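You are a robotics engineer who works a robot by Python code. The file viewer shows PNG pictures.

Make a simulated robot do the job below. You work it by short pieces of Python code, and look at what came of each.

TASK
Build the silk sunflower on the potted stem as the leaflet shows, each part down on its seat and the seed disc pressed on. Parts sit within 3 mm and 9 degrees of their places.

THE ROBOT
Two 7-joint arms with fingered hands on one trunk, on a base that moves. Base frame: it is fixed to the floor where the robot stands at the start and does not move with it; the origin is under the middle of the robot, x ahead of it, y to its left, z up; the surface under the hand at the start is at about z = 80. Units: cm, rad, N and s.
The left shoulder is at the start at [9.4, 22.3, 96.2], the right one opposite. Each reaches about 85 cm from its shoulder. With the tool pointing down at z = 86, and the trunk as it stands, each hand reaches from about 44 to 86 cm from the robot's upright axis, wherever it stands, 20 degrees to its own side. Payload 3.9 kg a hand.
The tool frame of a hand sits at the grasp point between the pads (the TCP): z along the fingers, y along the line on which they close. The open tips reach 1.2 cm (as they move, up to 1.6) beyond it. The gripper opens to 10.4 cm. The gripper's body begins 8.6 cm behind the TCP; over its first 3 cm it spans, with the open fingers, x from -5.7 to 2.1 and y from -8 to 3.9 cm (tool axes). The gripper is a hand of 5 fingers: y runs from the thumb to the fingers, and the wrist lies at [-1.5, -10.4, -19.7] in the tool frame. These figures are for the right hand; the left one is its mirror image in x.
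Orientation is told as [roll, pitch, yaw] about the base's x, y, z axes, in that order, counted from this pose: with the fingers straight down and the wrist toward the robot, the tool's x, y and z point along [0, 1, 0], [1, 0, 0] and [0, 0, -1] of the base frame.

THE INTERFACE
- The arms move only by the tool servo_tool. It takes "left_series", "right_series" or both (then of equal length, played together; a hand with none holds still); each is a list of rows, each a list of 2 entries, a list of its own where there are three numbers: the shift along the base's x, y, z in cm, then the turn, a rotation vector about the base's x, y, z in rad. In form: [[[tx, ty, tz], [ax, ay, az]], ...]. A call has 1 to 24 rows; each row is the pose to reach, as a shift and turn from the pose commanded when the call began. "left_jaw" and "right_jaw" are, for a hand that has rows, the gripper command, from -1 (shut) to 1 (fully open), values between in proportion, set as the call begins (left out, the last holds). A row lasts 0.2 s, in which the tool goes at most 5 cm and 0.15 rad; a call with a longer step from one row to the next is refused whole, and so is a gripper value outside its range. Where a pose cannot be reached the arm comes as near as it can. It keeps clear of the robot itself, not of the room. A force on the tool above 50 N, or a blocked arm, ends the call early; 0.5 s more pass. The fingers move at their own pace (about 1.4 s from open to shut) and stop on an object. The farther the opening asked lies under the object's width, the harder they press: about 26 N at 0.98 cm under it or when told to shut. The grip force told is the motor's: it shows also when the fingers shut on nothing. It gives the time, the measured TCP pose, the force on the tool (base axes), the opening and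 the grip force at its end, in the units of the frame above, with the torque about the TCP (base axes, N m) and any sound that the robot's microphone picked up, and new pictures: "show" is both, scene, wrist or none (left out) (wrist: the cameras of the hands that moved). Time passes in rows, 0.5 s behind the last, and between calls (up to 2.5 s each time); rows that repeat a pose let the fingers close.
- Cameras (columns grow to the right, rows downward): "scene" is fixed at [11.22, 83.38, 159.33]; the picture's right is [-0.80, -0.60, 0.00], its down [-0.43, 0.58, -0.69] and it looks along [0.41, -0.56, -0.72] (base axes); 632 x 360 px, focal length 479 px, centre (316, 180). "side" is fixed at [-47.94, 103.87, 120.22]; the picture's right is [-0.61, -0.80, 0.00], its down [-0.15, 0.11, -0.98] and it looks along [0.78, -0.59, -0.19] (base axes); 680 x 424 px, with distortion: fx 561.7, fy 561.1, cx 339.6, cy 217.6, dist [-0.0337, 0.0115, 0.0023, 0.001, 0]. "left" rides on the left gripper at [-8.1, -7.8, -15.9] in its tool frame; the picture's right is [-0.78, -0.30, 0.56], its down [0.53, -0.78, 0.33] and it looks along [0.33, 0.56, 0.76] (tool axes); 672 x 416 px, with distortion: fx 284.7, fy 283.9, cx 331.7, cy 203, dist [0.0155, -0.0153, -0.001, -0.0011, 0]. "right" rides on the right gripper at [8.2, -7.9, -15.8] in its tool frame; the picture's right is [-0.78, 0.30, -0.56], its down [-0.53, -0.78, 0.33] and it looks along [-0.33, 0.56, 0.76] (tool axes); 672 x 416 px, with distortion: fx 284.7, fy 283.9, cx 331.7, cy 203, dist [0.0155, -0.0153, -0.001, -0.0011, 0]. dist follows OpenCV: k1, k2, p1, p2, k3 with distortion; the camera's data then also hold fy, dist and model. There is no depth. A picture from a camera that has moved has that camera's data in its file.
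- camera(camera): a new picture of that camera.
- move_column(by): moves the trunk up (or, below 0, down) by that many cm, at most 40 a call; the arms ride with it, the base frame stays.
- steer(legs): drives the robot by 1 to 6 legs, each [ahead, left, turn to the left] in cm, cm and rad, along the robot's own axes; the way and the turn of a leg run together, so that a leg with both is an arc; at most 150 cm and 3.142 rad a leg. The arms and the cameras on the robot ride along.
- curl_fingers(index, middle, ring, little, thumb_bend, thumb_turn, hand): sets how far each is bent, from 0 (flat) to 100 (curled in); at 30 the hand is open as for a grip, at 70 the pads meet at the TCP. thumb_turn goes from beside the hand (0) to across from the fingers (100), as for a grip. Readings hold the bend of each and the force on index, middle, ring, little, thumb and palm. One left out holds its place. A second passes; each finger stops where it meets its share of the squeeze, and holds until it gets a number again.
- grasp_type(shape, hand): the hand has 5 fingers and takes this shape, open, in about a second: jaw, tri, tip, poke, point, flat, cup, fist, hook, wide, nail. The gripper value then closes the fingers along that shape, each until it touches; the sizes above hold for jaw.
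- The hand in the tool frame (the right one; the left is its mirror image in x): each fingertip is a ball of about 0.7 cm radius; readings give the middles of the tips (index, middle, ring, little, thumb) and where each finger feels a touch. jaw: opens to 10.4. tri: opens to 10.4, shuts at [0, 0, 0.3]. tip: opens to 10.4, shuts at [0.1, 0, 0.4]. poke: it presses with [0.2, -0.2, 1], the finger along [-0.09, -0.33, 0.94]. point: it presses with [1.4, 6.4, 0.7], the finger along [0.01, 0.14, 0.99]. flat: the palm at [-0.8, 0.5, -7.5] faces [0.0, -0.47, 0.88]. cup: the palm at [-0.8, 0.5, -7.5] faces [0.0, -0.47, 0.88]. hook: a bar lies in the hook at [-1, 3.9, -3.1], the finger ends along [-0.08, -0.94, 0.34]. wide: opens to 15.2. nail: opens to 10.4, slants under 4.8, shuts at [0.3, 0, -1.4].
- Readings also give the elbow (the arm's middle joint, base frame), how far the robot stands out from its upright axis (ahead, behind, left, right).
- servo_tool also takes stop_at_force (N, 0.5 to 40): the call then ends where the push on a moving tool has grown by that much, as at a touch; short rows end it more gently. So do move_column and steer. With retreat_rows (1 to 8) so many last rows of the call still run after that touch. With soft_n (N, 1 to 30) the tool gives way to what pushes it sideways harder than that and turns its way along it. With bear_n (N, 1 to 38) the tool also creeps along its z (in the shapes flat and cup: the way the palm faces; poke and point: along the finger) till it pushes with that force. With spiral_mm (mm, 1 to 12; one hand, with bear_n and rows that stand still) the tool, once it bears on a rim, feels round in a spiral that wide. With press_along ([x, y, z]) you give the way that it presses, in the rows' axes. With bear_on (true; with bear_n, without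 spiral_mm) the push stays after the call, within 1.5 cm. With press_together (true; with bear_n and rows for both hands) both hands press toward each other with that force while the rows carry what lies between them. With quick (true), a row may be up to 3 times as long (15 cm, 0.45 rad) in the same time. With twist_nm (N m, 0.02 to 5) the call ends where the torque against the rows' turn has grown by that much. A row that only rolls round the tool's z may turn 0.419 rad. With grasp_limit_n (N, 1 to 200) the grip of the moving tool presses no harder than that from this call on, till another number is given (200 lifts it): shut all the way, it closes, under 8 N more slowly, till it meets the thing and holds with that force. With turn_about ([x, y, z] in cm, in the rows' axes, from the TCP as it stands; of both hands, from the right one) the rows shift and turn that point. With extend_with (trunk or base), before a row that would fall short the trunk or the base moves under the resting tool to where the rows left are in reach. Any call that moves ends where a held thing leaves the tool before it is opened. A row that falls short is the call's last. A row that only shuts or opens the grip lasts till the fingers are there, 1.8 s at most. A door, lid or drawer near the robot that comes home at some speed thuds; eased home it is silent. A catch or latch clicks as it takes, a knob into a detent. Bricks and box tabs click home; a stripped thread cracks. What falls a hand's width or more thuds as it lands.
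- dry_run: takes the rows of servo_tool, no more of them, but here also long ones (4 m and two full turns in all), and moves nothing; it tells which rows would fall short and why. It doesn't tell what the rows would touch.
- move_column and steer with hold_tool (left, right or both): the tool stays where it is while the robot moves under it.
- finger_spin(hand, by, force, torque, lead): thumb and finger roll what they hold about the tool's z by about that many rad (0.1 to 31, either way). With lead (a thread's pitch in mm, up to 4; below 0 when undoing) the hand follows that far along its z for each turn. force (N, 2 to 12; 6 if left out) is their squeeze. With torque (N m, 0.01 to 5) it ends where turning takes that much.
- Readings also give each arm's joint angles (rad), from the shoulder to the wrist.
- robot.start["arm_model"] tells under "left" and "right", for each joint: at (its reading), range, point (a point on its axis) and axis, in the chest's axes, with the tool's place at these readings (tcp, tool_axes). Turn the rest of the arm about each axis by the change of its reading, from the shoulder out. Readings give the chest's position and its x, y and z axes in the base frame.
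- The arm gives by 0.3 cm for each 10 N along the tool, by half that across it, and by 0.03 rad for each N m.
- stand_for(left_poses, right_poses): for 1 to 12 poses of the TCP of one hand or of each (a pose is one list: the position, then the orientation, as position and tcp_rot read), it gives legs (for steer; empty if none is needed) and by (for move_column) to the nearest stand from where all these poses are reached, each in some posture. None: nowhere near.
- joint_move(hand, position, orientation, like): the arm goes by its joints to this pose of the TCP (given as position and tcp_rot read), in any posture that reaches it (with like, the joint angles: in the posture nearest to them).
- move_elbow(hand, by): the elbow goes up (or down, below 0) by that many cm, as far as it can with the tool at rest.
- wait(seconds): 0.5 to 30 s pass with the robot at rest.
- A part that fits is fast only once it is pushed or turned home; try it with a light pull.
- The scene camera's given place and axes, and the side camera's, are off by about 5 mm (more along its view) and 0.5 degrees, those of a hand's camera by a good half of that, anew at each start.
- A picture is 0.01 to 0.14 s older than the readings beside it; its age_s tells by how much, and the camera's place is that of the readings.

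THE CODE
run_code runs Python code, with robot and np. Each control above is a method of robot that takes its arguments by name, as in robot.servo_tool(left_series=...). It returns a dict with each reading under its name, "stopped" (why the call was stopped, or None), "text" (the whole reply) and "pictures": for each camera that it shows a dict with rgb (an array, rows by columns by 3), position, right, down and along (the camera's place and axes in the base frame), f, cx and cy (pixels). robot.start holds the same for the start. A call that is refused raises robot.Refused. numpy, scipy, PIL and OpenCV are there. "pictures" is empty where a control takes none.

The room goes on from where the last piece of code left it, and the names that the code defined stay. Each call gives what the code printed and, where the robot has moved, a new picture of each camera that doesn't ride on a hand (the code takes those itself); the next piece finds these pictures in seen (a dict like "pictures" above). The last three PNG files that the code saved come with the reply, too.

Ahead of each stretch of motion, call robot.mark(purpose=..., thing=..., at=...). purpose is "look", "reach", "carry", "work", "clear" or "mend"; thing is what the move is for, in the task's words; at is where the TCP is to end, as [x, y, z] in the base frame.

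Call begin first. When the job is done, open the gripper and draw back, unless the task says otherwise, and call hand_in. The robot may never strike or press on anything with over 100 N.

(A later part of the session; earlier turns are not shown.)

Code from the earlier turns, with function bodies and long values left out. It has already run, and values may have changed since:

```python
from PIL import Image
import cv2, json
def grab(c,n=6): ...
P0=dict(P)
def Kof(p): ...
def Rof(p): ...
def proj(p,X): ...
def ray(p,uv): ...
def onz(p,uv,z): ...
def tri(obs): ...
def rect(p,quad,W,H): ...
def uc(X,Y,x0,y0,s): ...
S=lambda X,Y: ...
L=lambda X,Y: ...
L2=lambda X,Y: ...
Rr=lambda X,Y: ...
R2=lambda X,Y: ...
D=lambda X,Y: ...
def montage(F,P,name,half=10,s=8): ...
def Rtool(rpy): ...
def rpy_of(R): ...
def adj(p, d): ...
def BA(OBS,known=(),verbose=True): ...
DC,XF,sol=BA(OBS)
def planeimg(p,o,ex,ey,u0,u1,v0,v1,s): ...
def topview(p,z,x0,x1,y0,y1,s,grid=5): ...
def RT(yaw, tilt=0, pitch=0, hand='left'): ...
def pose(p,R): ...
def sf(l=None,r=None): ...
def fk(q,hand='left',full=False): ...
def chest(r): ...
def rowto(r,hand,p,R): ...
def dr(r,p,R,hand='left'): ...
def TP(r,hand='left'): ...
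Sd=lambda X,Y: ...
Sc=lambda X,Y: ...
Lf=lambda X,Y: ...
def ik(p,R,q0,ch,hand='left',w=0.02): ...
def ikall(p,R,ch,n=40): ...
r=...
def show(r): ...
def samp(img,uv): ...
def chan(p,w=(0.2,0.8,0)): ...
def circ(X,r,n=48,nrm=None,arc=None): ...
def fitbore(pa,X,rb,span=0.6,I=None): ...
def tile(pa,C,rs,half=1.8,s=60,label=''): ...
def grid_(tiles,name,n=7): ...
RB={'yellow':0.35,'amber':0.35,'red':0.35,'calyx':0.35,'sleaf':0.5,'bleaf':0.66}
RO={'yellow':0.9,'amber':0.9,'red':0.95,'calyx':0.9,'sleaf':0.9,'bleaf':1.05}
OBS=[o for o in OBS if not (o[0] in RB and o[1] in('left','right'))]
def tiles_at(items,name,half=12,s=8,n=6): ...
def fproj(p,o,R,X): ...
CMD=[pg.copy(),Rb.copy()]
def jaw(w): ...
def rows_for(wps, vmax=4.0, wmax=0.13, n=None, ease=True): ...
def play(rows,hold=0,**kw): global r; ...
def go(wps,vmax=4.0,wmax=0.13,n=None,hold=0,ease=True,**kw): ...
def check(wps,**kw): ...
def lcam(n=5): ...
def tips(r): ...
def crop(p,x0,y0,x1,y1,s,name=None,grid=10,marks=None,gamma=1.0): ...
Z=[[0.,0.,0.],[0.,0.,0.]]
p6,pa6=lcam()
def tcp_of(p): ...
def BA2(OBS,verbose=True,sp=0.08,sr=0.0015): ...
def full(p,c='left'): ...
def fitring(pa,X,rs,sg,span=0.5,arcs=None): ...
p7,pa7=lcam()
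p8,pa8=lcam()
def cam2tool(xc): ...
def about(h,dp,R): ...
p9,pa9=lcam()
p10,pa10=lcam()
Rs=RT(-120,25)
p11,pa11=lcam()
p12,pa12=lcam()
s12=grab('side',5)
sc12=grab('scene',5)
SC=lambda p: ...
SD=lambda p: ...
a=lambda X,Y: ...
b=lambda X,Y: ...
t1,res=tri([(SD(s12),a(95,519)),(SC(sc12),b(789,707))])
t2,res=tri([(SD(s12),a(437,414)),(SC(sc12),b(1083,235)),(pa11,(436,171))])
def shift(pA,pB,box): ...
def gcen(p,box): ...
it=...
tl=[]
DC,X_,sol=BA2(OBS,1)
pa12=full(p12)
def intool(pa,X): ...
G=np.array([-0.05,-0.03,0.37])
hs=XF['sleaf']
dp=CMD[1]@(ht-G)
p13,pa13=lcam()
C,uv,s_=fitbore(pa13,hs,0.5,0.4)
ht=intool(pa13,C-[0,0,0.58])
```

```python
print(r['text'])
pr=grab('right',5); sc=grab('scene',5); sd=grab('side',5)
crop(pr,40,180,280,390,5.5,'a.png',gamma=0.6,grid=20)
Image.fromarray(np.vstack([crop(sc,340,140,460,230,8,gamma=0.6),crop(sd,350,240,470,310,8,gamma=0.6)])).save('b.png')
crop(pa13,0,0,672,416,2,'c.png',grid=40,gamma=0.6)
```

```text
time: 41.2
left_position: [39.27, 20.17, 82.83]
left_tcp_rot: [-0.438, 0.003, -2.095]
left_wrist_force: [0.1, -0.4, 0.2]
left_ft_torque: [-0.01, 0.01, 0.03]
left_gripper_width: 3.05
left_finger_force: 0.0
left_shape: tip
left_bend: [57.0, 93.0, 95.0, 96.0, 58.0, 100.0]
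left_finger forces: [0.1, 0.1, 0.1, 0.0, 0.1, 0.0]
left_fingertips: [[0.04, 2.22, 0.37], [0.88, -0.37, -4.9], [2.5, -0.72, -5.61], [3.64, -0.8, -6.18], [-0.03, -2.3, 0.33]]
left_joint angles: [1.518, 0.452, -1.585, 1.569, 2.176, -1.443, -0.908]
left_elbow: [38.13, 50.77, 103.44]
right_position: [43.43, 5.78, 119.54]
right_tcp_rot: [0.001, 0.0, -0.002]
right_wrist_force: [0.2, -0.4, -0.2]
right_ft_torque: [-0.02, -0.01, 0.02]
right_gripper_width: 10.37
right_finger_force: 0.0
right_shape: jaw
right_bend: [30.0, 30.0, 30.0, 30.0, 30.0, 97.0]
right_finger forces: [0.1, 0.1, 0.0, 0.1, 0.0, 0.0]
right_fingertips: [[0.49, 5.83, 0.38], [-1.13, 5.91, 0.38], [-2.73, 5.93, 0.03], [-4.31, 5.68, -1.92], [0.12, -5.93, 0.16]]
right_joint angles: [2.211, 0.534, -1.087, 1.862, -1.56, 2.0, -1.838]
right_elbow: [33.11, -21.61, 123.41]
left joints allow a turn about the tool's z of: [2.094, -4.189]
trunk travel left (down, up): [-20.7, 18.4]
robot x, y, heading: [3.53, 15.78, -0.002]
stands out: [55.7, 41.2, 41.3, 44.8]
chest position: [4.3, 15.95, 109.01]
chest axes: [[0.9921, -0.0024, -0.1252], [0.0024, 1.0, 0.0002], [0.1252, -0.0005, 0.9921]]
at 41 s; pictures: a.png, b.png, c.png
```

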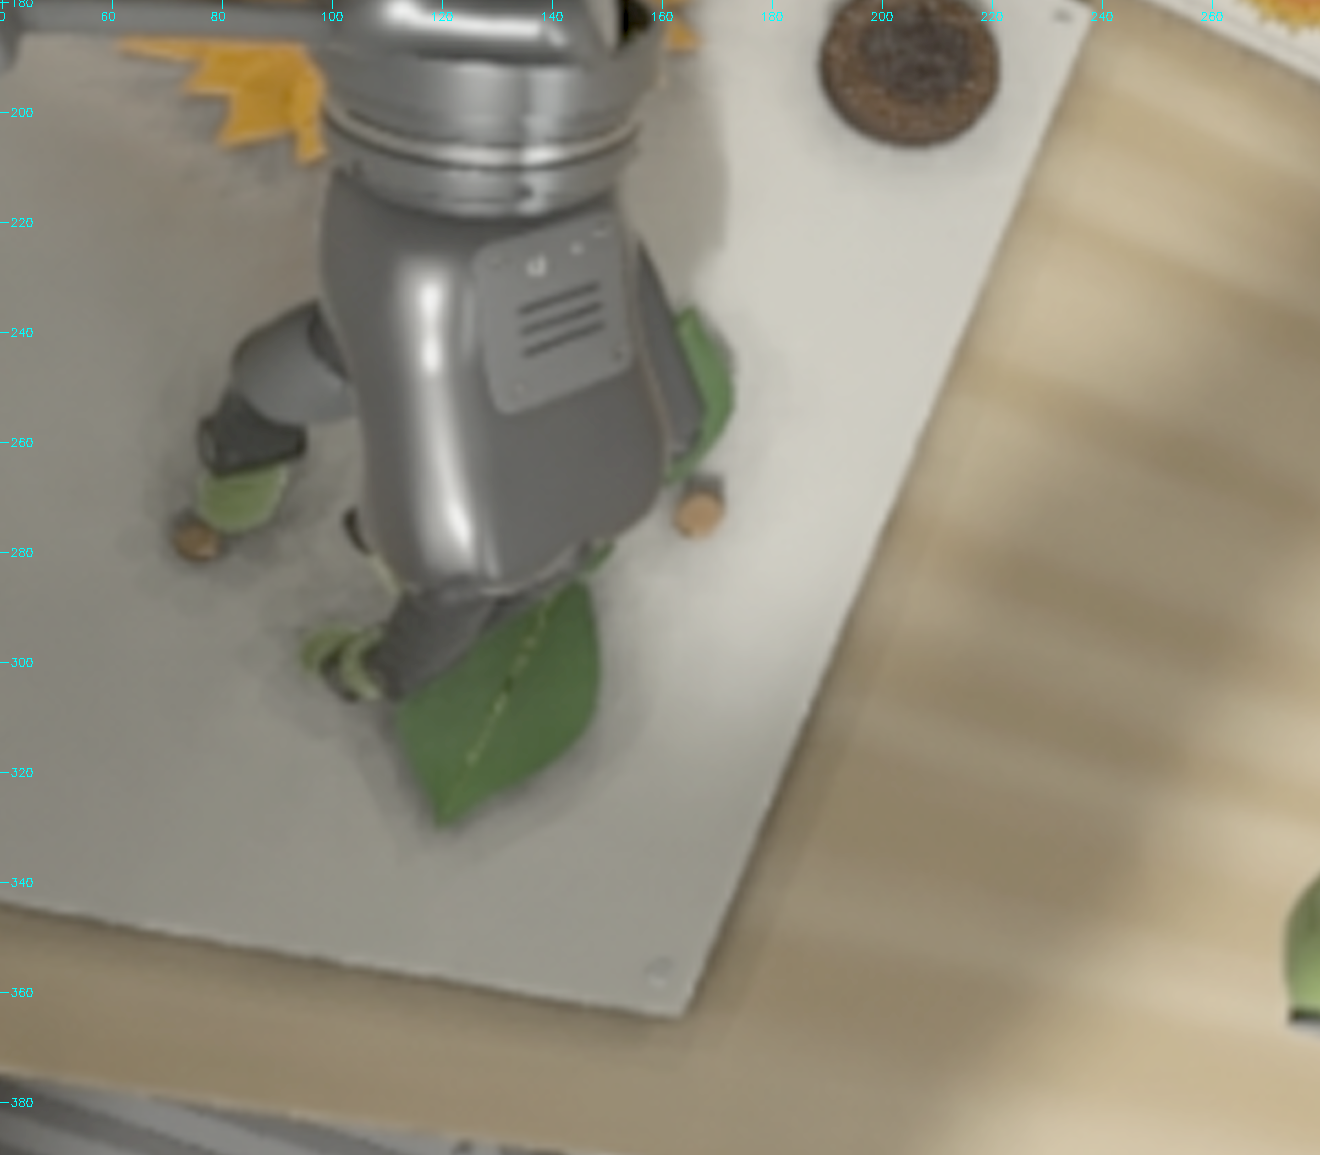

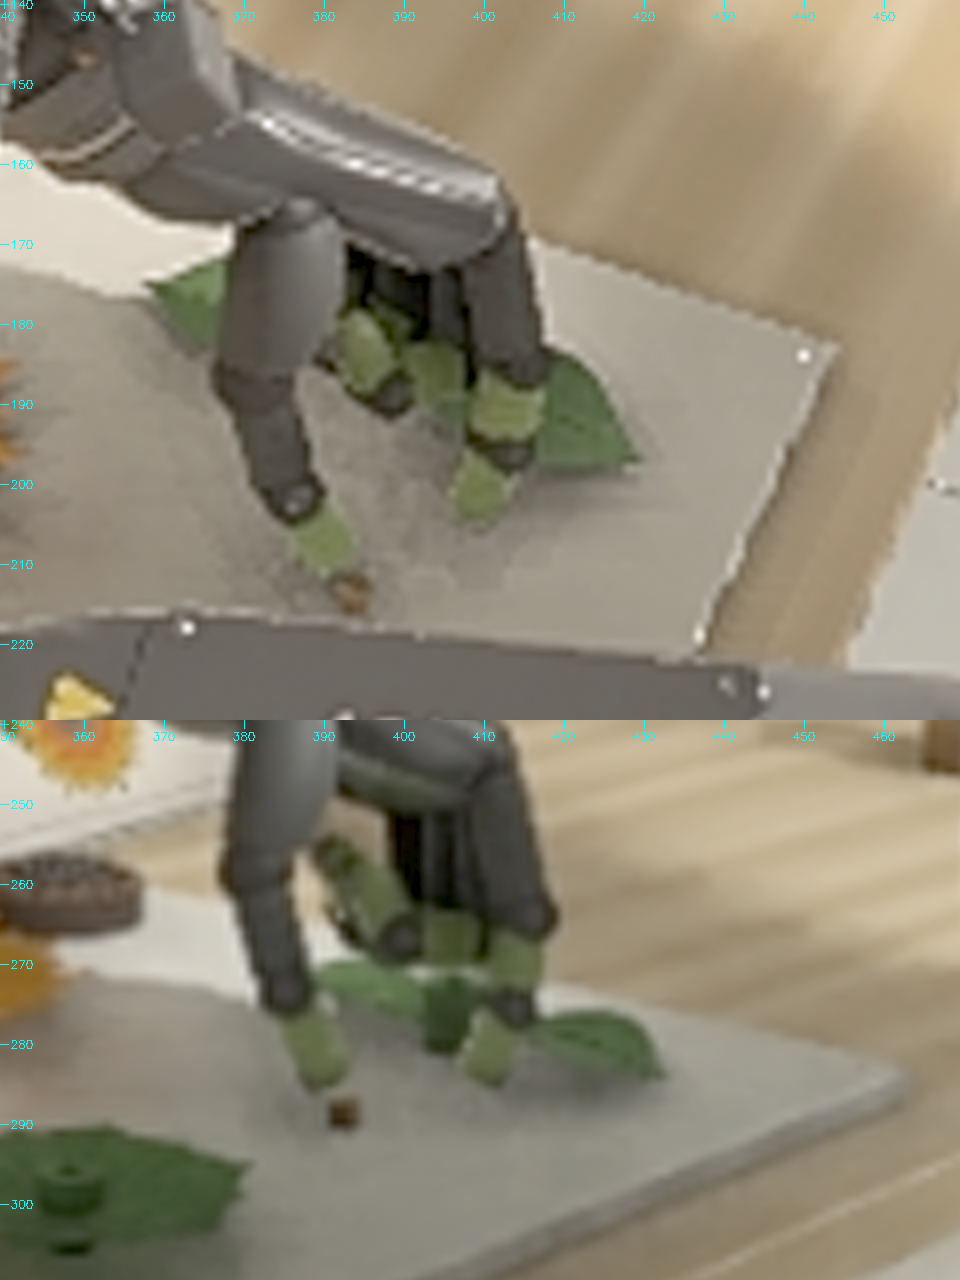

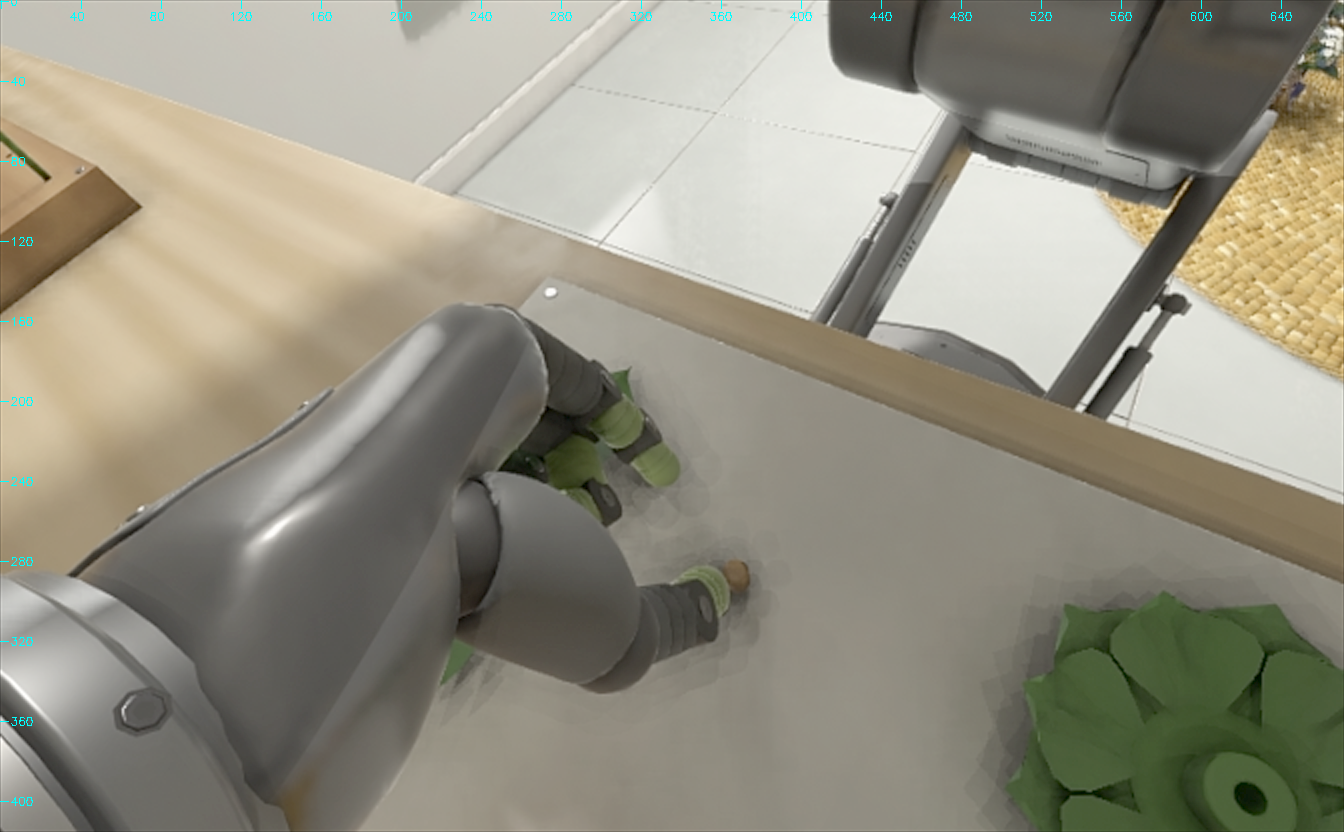

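```python
prA=adj(pr,DC['right']); 
a=lambda X,Y:uc(X,Y,40,180,5.5); b=lambda X,Y:uc(X,Y,340,140,8); c=lambda X,Y:uc(X,Y-720,350,240,8)
n1,res=tri([(prA,a(440,828)),(SC(sc),b(640,459)),(SD(sd),c(665,1079)),(pa13,(315,183.5))]); print(n1,res)
n2,res=tri([(prA,a(688,307)),(SC(sc),b(145,285))]); print(n2,res)
hs=(n1+n2)/2; hs[2]=82.89; ax=np.degrees(np.arctan2(*(n2-n1)[1::-1])); print(hs,ax,np.linalg.norm(n1-n2),proj(SD(sd),hs),c(446,980))
ys=ax-90-18; Rs=RT(ys,25); print(ys)
robot.mark(purpose='mend',thing='small leaf pair',at=[float(hs[0]),float(hs[1]),86.5])
go([(CMD[0]+[0.2,-0.2,2.8],CMD[1]),(np.array([hs[0]+0.2,hs[1],86.6]),Rs)],vmax=2.5,left_jaw=jaw(3.4))
r14=r; p14,pa14=lcam()
C,uv,s_=fitbore(pa14,hs,0.5,0.6); print(C.round(2),s_)
crop(pa14,260,170,460,380,5,'a.png',gamma=0.6,marks=np.vstack([proj(pa14,tips(r)),proj(pa14,circ(C,0.5,12))]))
```

```text
[35.22193522 13.87607853 81.49162935] [array([-0.2, -0.6]), array([-0.1,  0.3]), array([0.3, 0. ]), array([-0.8, -0.8])]
[49.75576643 16.48969578 81.59689722] [array([-0. ,  0.1]), array([-0.1, -0. ])]
[42.48885083 15.18288715 82.89      ] 10.19453265749186 14.767339850759557 [[406.05182325 272.14187347]] [405.3125, 272.0625]
-97.80546734250814
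stop: None | t 43.3 pos [42.79, 15.09, 86.79] rot [-0.44, 0.001, -1.704] F [0.3, -0.6, 0.5] T [-0.01, 0.01, -0.01]
  w 3.34 grip 0.1 ff [0.0, 0.0, 0.0, 0.1, 0.0, 0.1] idx [-0.01, 2.44, 0.36] thumb [-0.01, -2.47, 0.35] q [1.592, 0.44, -1.566, 1.55, 2.196, -1.223, -0.586] elbow [38.36, 50.46, 105.39]
  > left joints allow a turn about the tool's z of: [1.571, -3.84]
[42.66 15.12 82.89] 0.7005364519577494
at 43 s; pictures: scene, side, a.png
```

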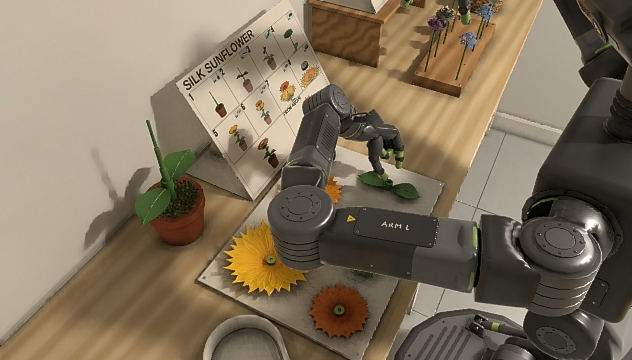

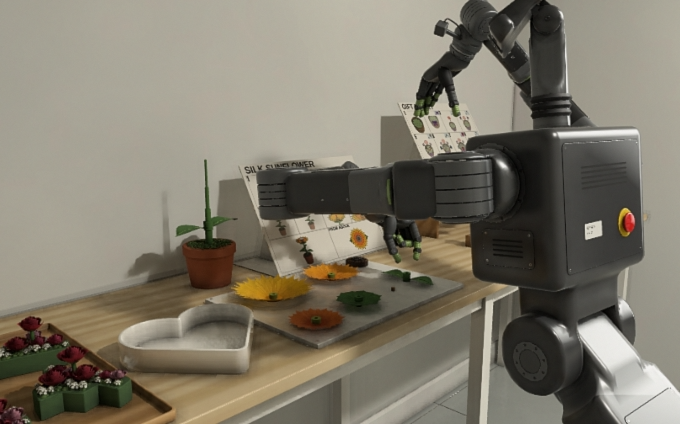

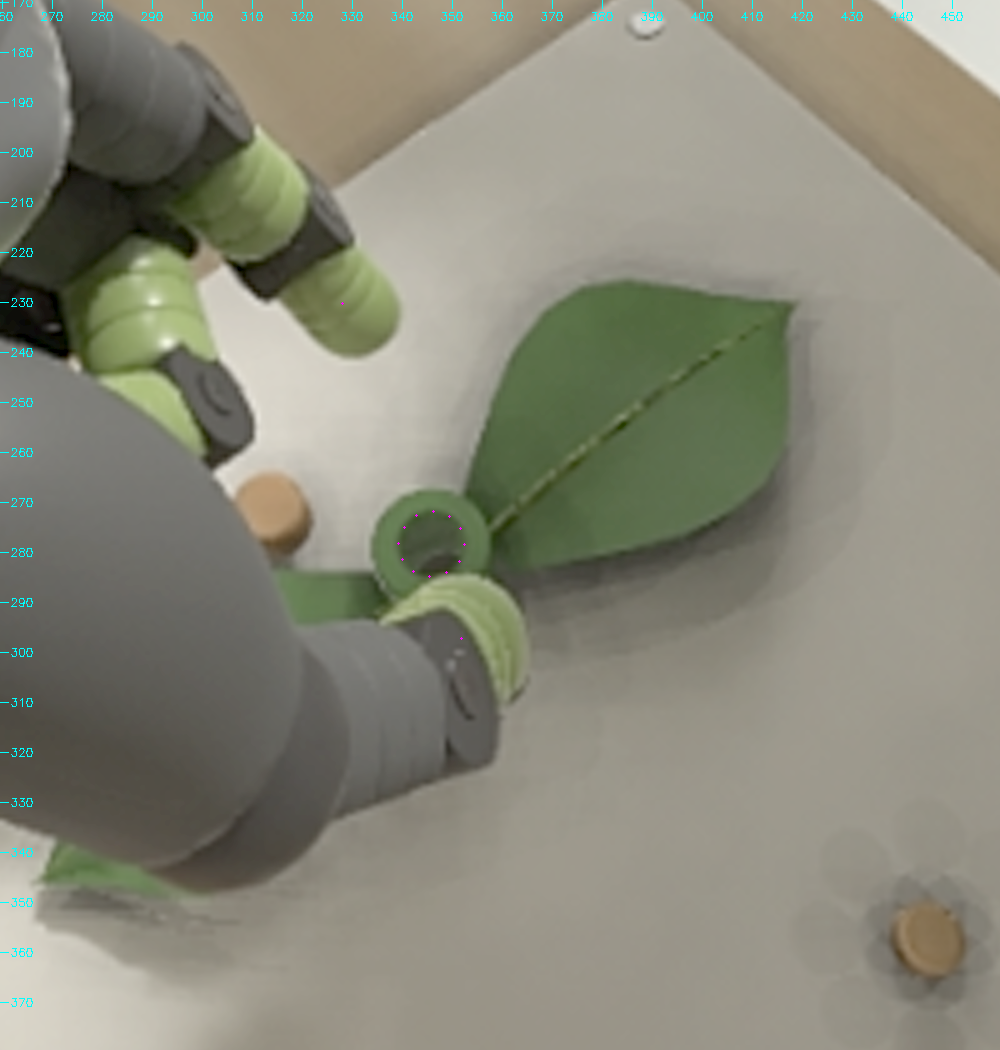

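```python
ht=intool(pa14,C-[0,0,0.62]); X=CMD[0]+CMD[1]@ht
ys=-90; Rs=RT(ys,25); tgt=X-Rs@G; print(tgt)
robot.mark(purpose='reach',thing='small leaf pair',at=[float(v) for v in tgt])
go([(tgt+[0,0,2],Rs),(tgt,Rs)],n=7,stop_at_force=2.0)
r15=r; p15,pa15=lcam()
C,uv,s_=fitbore(pa15,C,0.5,0.4); ht=intool(pa15,C-[0,0,0.62]); print(C.round(2),'err',(CMD[1]@(ht-G)).round(2),'tool',ht.round(2))
crop(pa15,290,190,410,330,7,'a.png',gamma=0.6,marks=np.vstack([proj(pa15,tips(r)),proj(pa15,circ(C,0.5,12)),proj(pa15,C-[0,0,0.62])]))
```

```text
[42.76320756 15.26871521 82.54164132]
stop: None | t 45.7 pos [42.83, 15.2, 82.78] rot [-0.44, 0.0, -1.569] F [0.1, 0.4, 0.0] T [-0.02, 0.0, -0.02]
  w 3.34 grip 0.1 ff [0.0, 0.1, 0.0, 0.0, 0.0, 0.0] idx [-0.01, 2.44, 0.36] thumb [-0.01, -2.47, 0.35] q [1.52, 0.494, -1.595, 1.602, 2.108, -1.086, -0.511] elbow [37.38, 51.66, 103.23]
  > left joints allow a turn about the tool's z of: [2.094, -3.84]
[42.55 15.33 82.89] err [-0.08 -0.1   0.13] tool [-0.18  0.07  0.28]
at 46 s; pictures: scene, side, a.png
```

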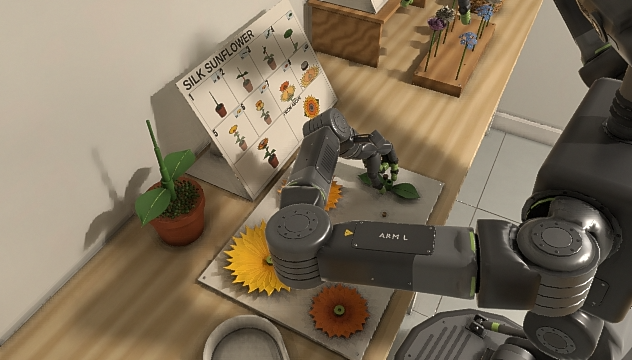

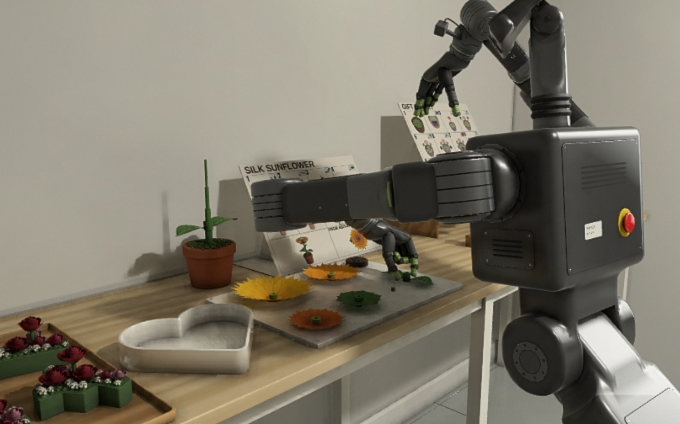

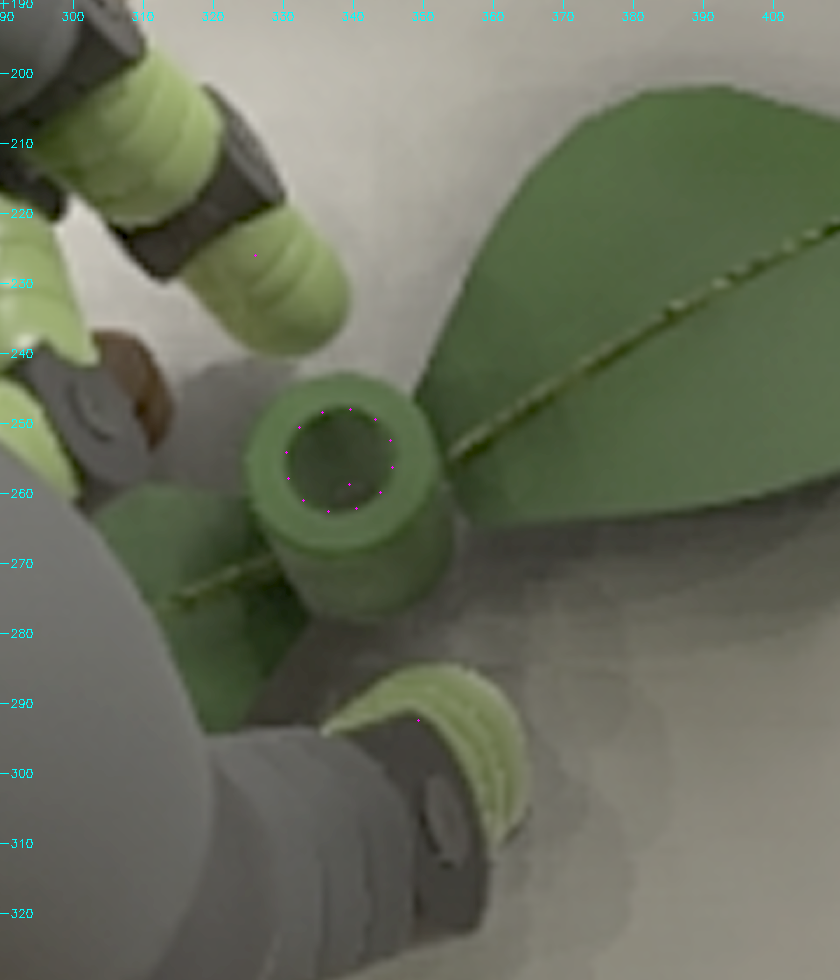

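```python
play([Z]*3,left_jaw=-1,grasp_limit_n=15)
r16=r; p16,pa16=lcam()
T=XF['tip']
if 1.0<r['left_gripper_width']<2.1:
    robot.mark(purpose='carry',thing='small leaf pair',at=[float(T[0]),float(T[1]),99.3])
    R70=RT(70,25)
    wps=[(CMD[0]+[0,0,4],Rs),([47,22,98],RT(-62,25)),([56,37,110],RT(-5,25)),([66,47,113.5],RT(50,25)),([T[0],T[1],112.2]-R70@G*[1,1,0],R70)]
    rows=check(wps,vmax=4.4,wmax=0.145)
crop(pa16,290,190,410,330,7,'a.png',gamma=0.6)
```

```text
stop: None | t 47.4 pos [42.82, 15.21, 82.78] rot [-0.44, 0.0, -1.569] F [0.1, 0.7, -0.6] T [0.02, -0.01, 0.02]
  w 1.12 grip 14.5 ff [12.3, 0.0, 0.1, 0.0, 12.3, 0.0] idx [-0.96, 0.76, 0.45] thumb [0.25, -1.41, 0.15] q [1.52, 0.494, -1.595, 1.602, 2.108, -1.084, -0.511] elbow [37.59, 51.99, 103.52]
  > left_touch: [[-0.61, 0.49, 0.37], -, -, -, [-0.02, -1.01, 0.16]]
  > left joints allow a turn about the tool's z of: [2.094, -3.84]
23 rows: every row is in reach
at 47 s; pictures: scene, side, a.png
```

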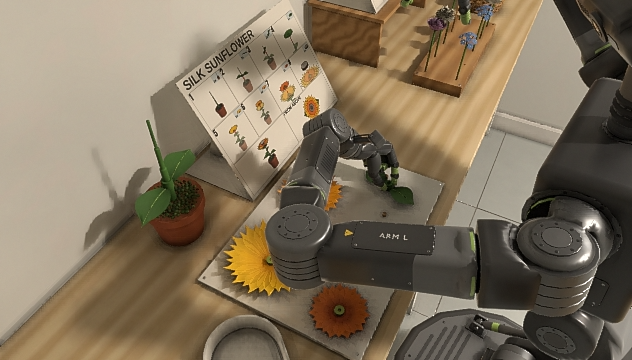

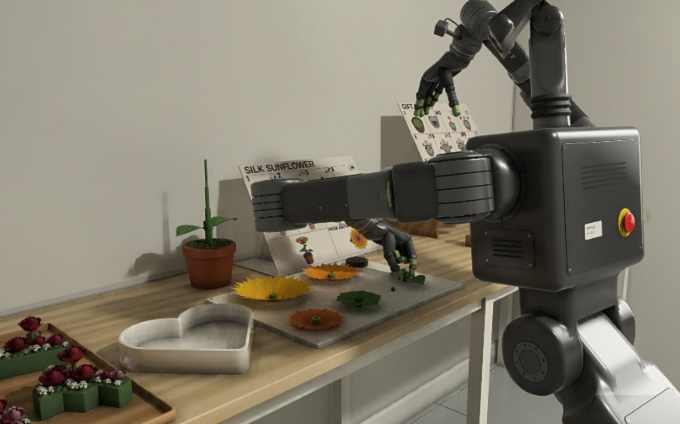

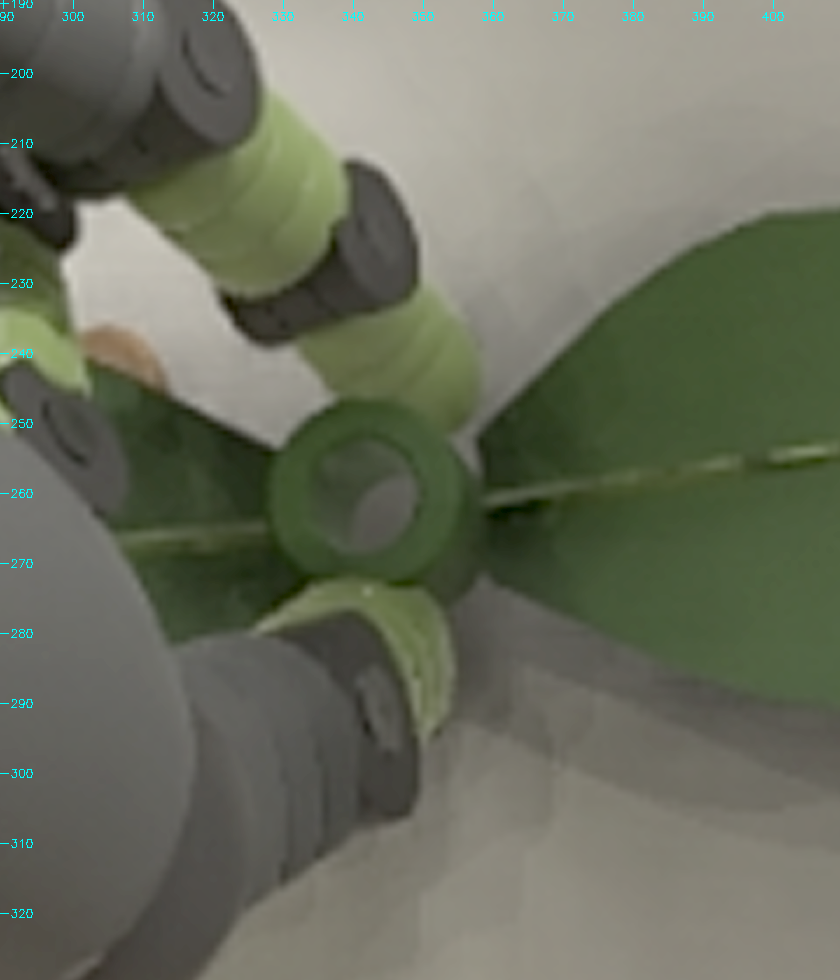

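```python
robot.mark(purpose='mend',thing='small leaf pair',at=[float(v) for v in CMD[0]])
play([Z]*4,left_jaw=-1,grasp_limit_n=4)
r17=r; p17,pa17=lcam()
crop(pa17,260,170,470,340,6,'a.png',gamma=0.6)
sd=grab('side',5); crop(sd,370,250,450,300,12,'b.png',gamma=0.6)
```

```text
stop: None | t 48.8 pos [42.82, 15.21, 82.78] rot [-0.44, 0.0, -1.569] F [-0.4, -0.1, 0.2] T [-0.01, -0.02, 0.0]
  w 1.27 grip 4.2 ff [3.8, 0.0, 0.0, 0.1, 3.8, 0.0] idx [-0.15, 1.16, 0.41] thumb [-0.18, -1.7, 0.36] q [1.52, 0.494, -1.595, 1.602, 2.108, -1.086, -0.511] elbow [37.59, 51.99, 103.52]
  > left_touch: [[-0.18, 0.54, 0.39], -, -, -, [-0.21, -1.11, 0.27]]
  > left joints allow a turn about the tool's z of: [2.094, -3.84]
at 49 s; pictures: scene, side, a.png, b.png
```

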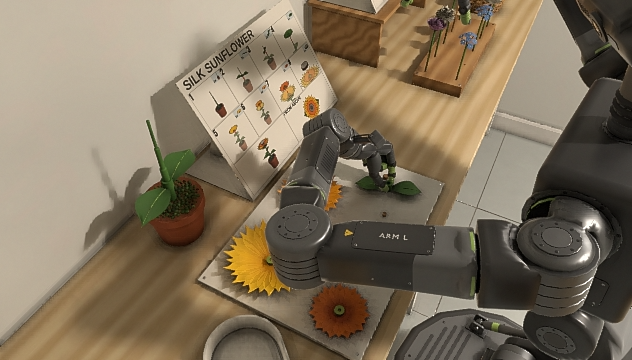

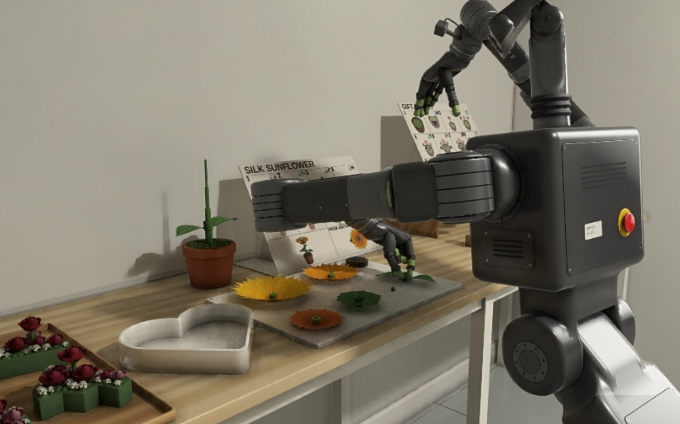

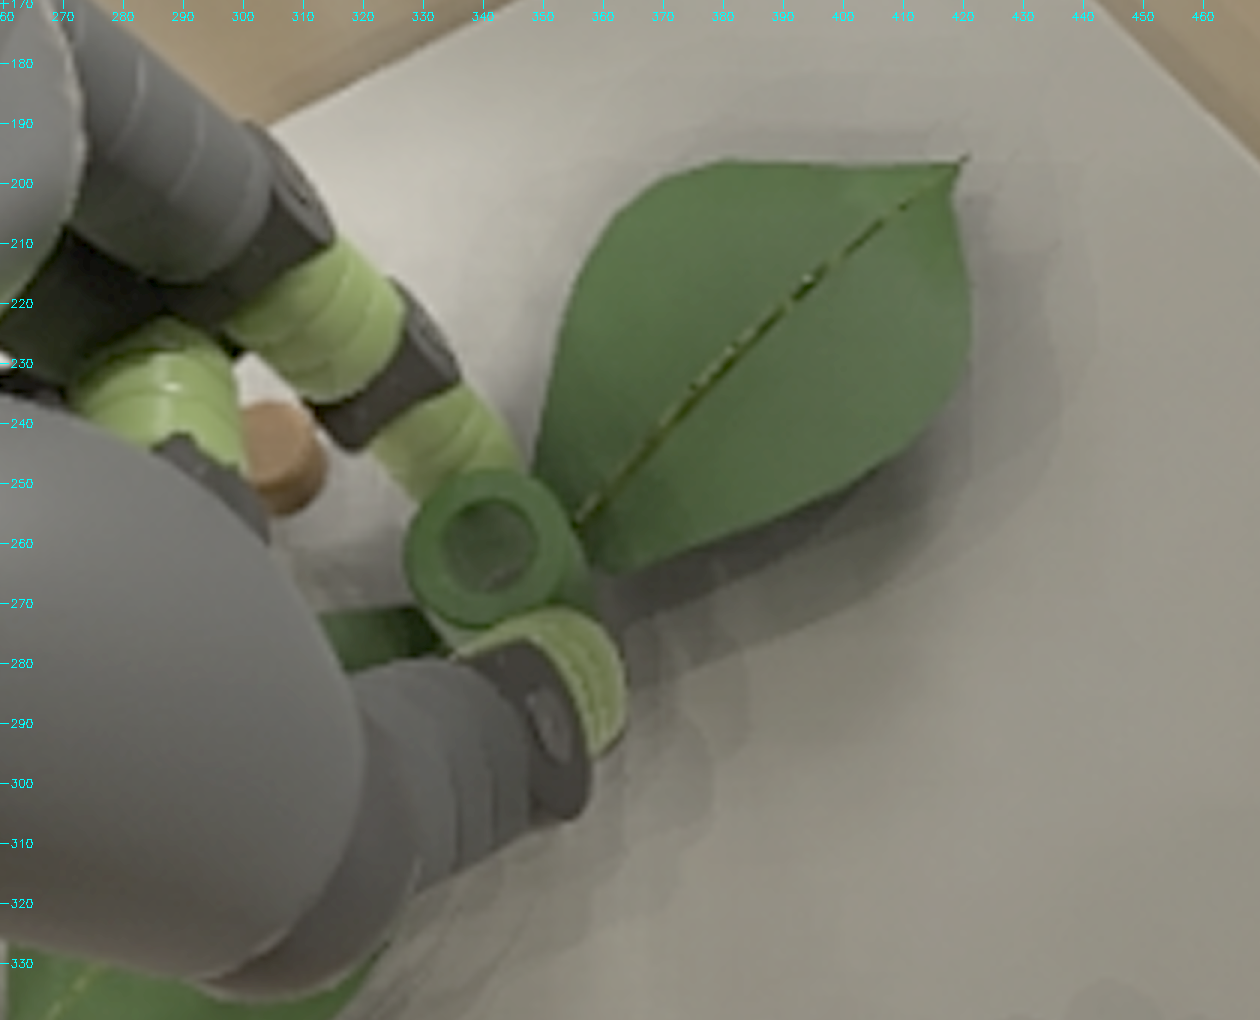

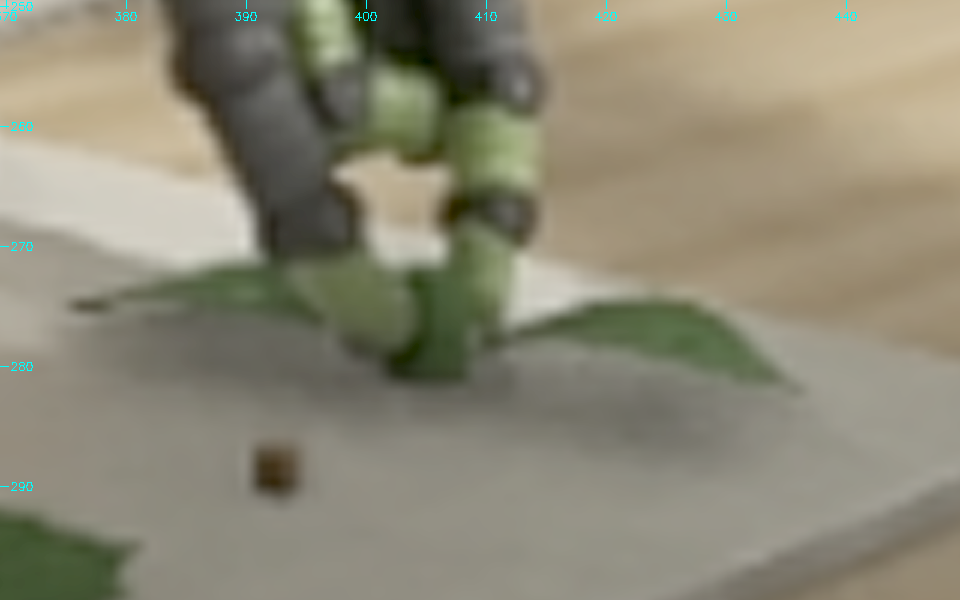

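```python
sc=grab('scene',5); pr=grab('right',5); prA=adj(pr,DC['right'])
Hs=onz(pa17,(340.8,260.7),82.92); print(Hs, intool(pa17,Hs))
tl=onz(pa17,(420.8,195.6),81.45); print(tl,np.degrees(np.arctan2(*(Hs-tl)[1::-1])),np.linalg.norm((Hs-tl)[:2]))
print(tri([(pa17,(420.8,195.6)),(SD(sd),uc(800,390,370,250,12))]))
crop(sc,345,160,435,210,12,'a.png',gamma=0.6)
crop(pa17,310,230,380,300,12,'b.png',gamma=0.6,marks=np.vstack([proj(pa17,circ(Hs,0.52,16)),proj(pa17,circ(Hs,0.91,24)),proj(pa17,circ(Hs-[0,0,2],0.91,24)),proj(pa17,circ(Hs-[0,0,2],0.52,16))]))
for y_ in (90,100,105,110):
    rows=rows_for(wps,vmax=8,wmax=0.29)
    pe=[list(map(float,np.array([T[0],T[1],99.3])-CMD[0])),list(map(float,np.array([0,0,np.radians(y_+90)])))]
    print(y_,robot.dry_run(left_series=rows+[pe])['text'].split('\n')[0])
    q,e=ik([T[0],T[1],99.3],RT(y_,25),[1.9,0.55,-1.5,1.3,1.1,-1.6,2.3],chest(r)); print(q.round(2),e)
```

```text
[42.48998341 15.77656318 82.92      ] [-0.49973439 -0.36524078 -0.28458362]
[35.33442631 12.56526595 81.45      ] 24.169764575548665 7.843113364740966
(array([35.41298828, 12.68475195, 81.75108228]), [array([ 0.1, -0.6]), array([-0.2,  0.1])])
90 every row is in reach
[ 1.89  0.61 -1.66  1.2   0.95 -1.68  2.23] 4.118150811907098e-06
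100 every row is in reach
[ 1.91  0.52 -1.71  1.08  0.99 -1.76  2.35] 1.1870667175206306e-05
105 every row is in reach
[ 1.94  0.47 -1.81  1.    1.08 -1.76  2.41] 2.202855244220281e-05
110 every row is in reach
[ 1.97  0.41 -1.91  0.91  1.18 -1.76  2.46] 3.346336166271102e-05
at 49 s; pictures: scene, side, a.png, b.png
```

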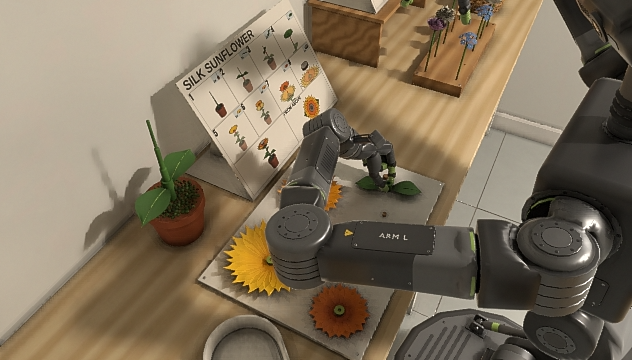

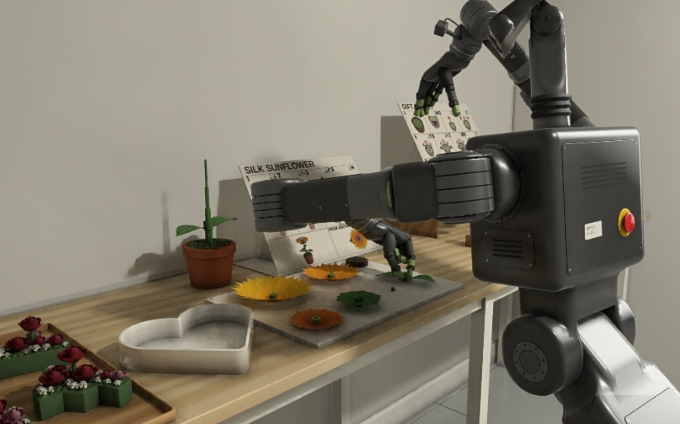

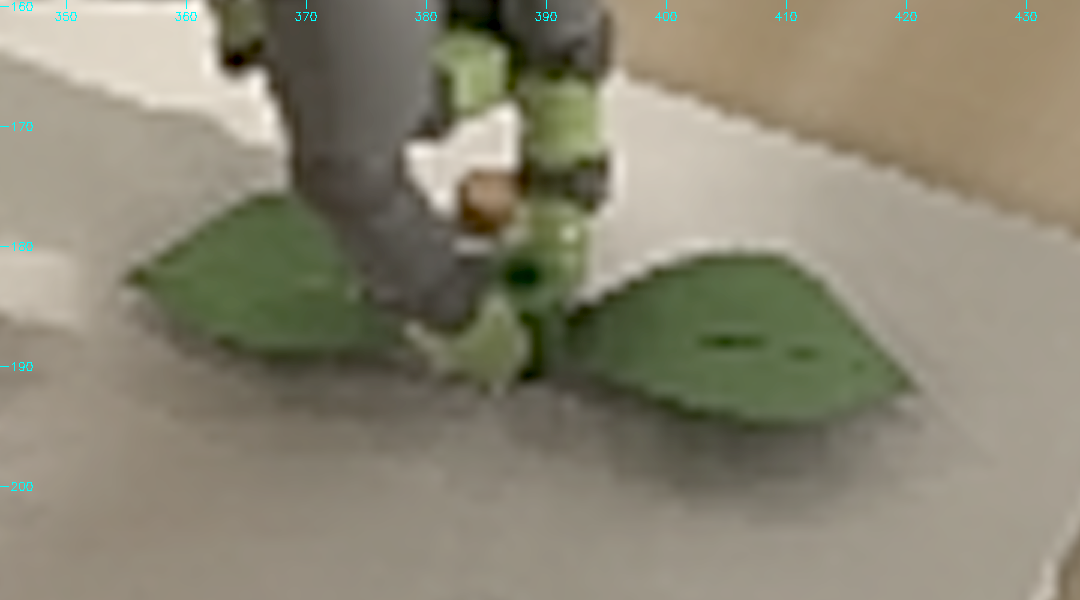

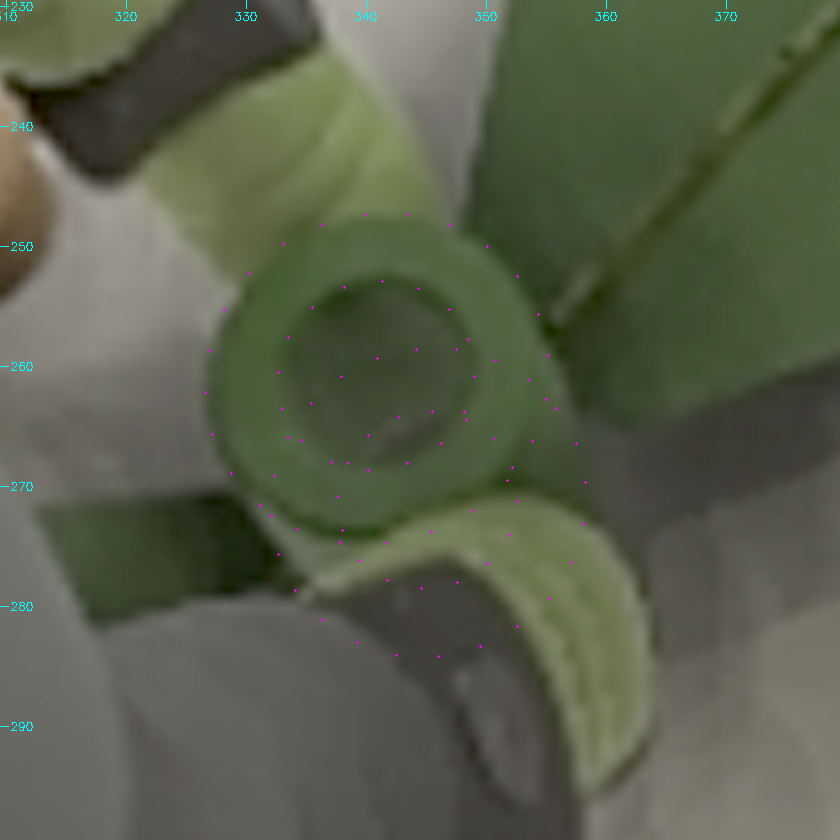

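```python
h=intool(pa17,Hs); R75=RT(75,25)
hov=np.array([T[0],T[1],112.0])-R75@h
robot.mark(purpose='carry',thing='small leaf pair',at=[float(hov[0]),float(hov[1]),99.4])
wps=[(CMD[0]+[0,0,3.5],Rs),([47,22,98],RT(-58,25)),([56,37,110],RT(0,25)),([66.5,47.5,113.3],RT(54,25)),(hov,R75)]
rows=check(wps,vmax=4.6,wmax=0.147)
if len(rows)<=24: play(rows)
r18=r; p18,pa18=lcam(); s18=grab('side',5)
crop(pa18,0,0,672,416,2.2,'a.png',grid=40,gamma=0.7,marks=proj(pa18,np.array(list(XF.values()))))
crop(s18,180,125,240,185,14,'b.png',gamma=0.6)
print(tcp_of(p18)[0],CMD[0])
```

```text
23 rows: every row is in reach
stop: None | t 54.4 pos [71.34, 50.76, 111.49] rot [-0.438, -0.003, 1.313] F [0.3, 0.3, 0.2] T [-0.05, 0.0, 0.0]
  w 1.19 grip 3.9 ff [3.7, 0.1, 0.0, 0.1, 3.7, 0.0] idx [-0.15, 1.16, 0.41] thumb [0.03, -1.69, 0.32] q [2.25, 0.616, -1.909, 1.148, 1.251, -1.518, 1.908] elbow [31.87, 55.64, 122.76]
  > left_touch: [[-0.12, 0.57, 0.42], -, -, -, [-0.11, -1.12, 0.29]]
  > left joints allow a turn about the tool's z of: [2.618, -0.698]
[ 71.32298935  50.61863702 111.48397609] [ 71.33672757  50.91147694 111.53088277]
at 54 s; pictures: scene, side, a.png, b.png
```

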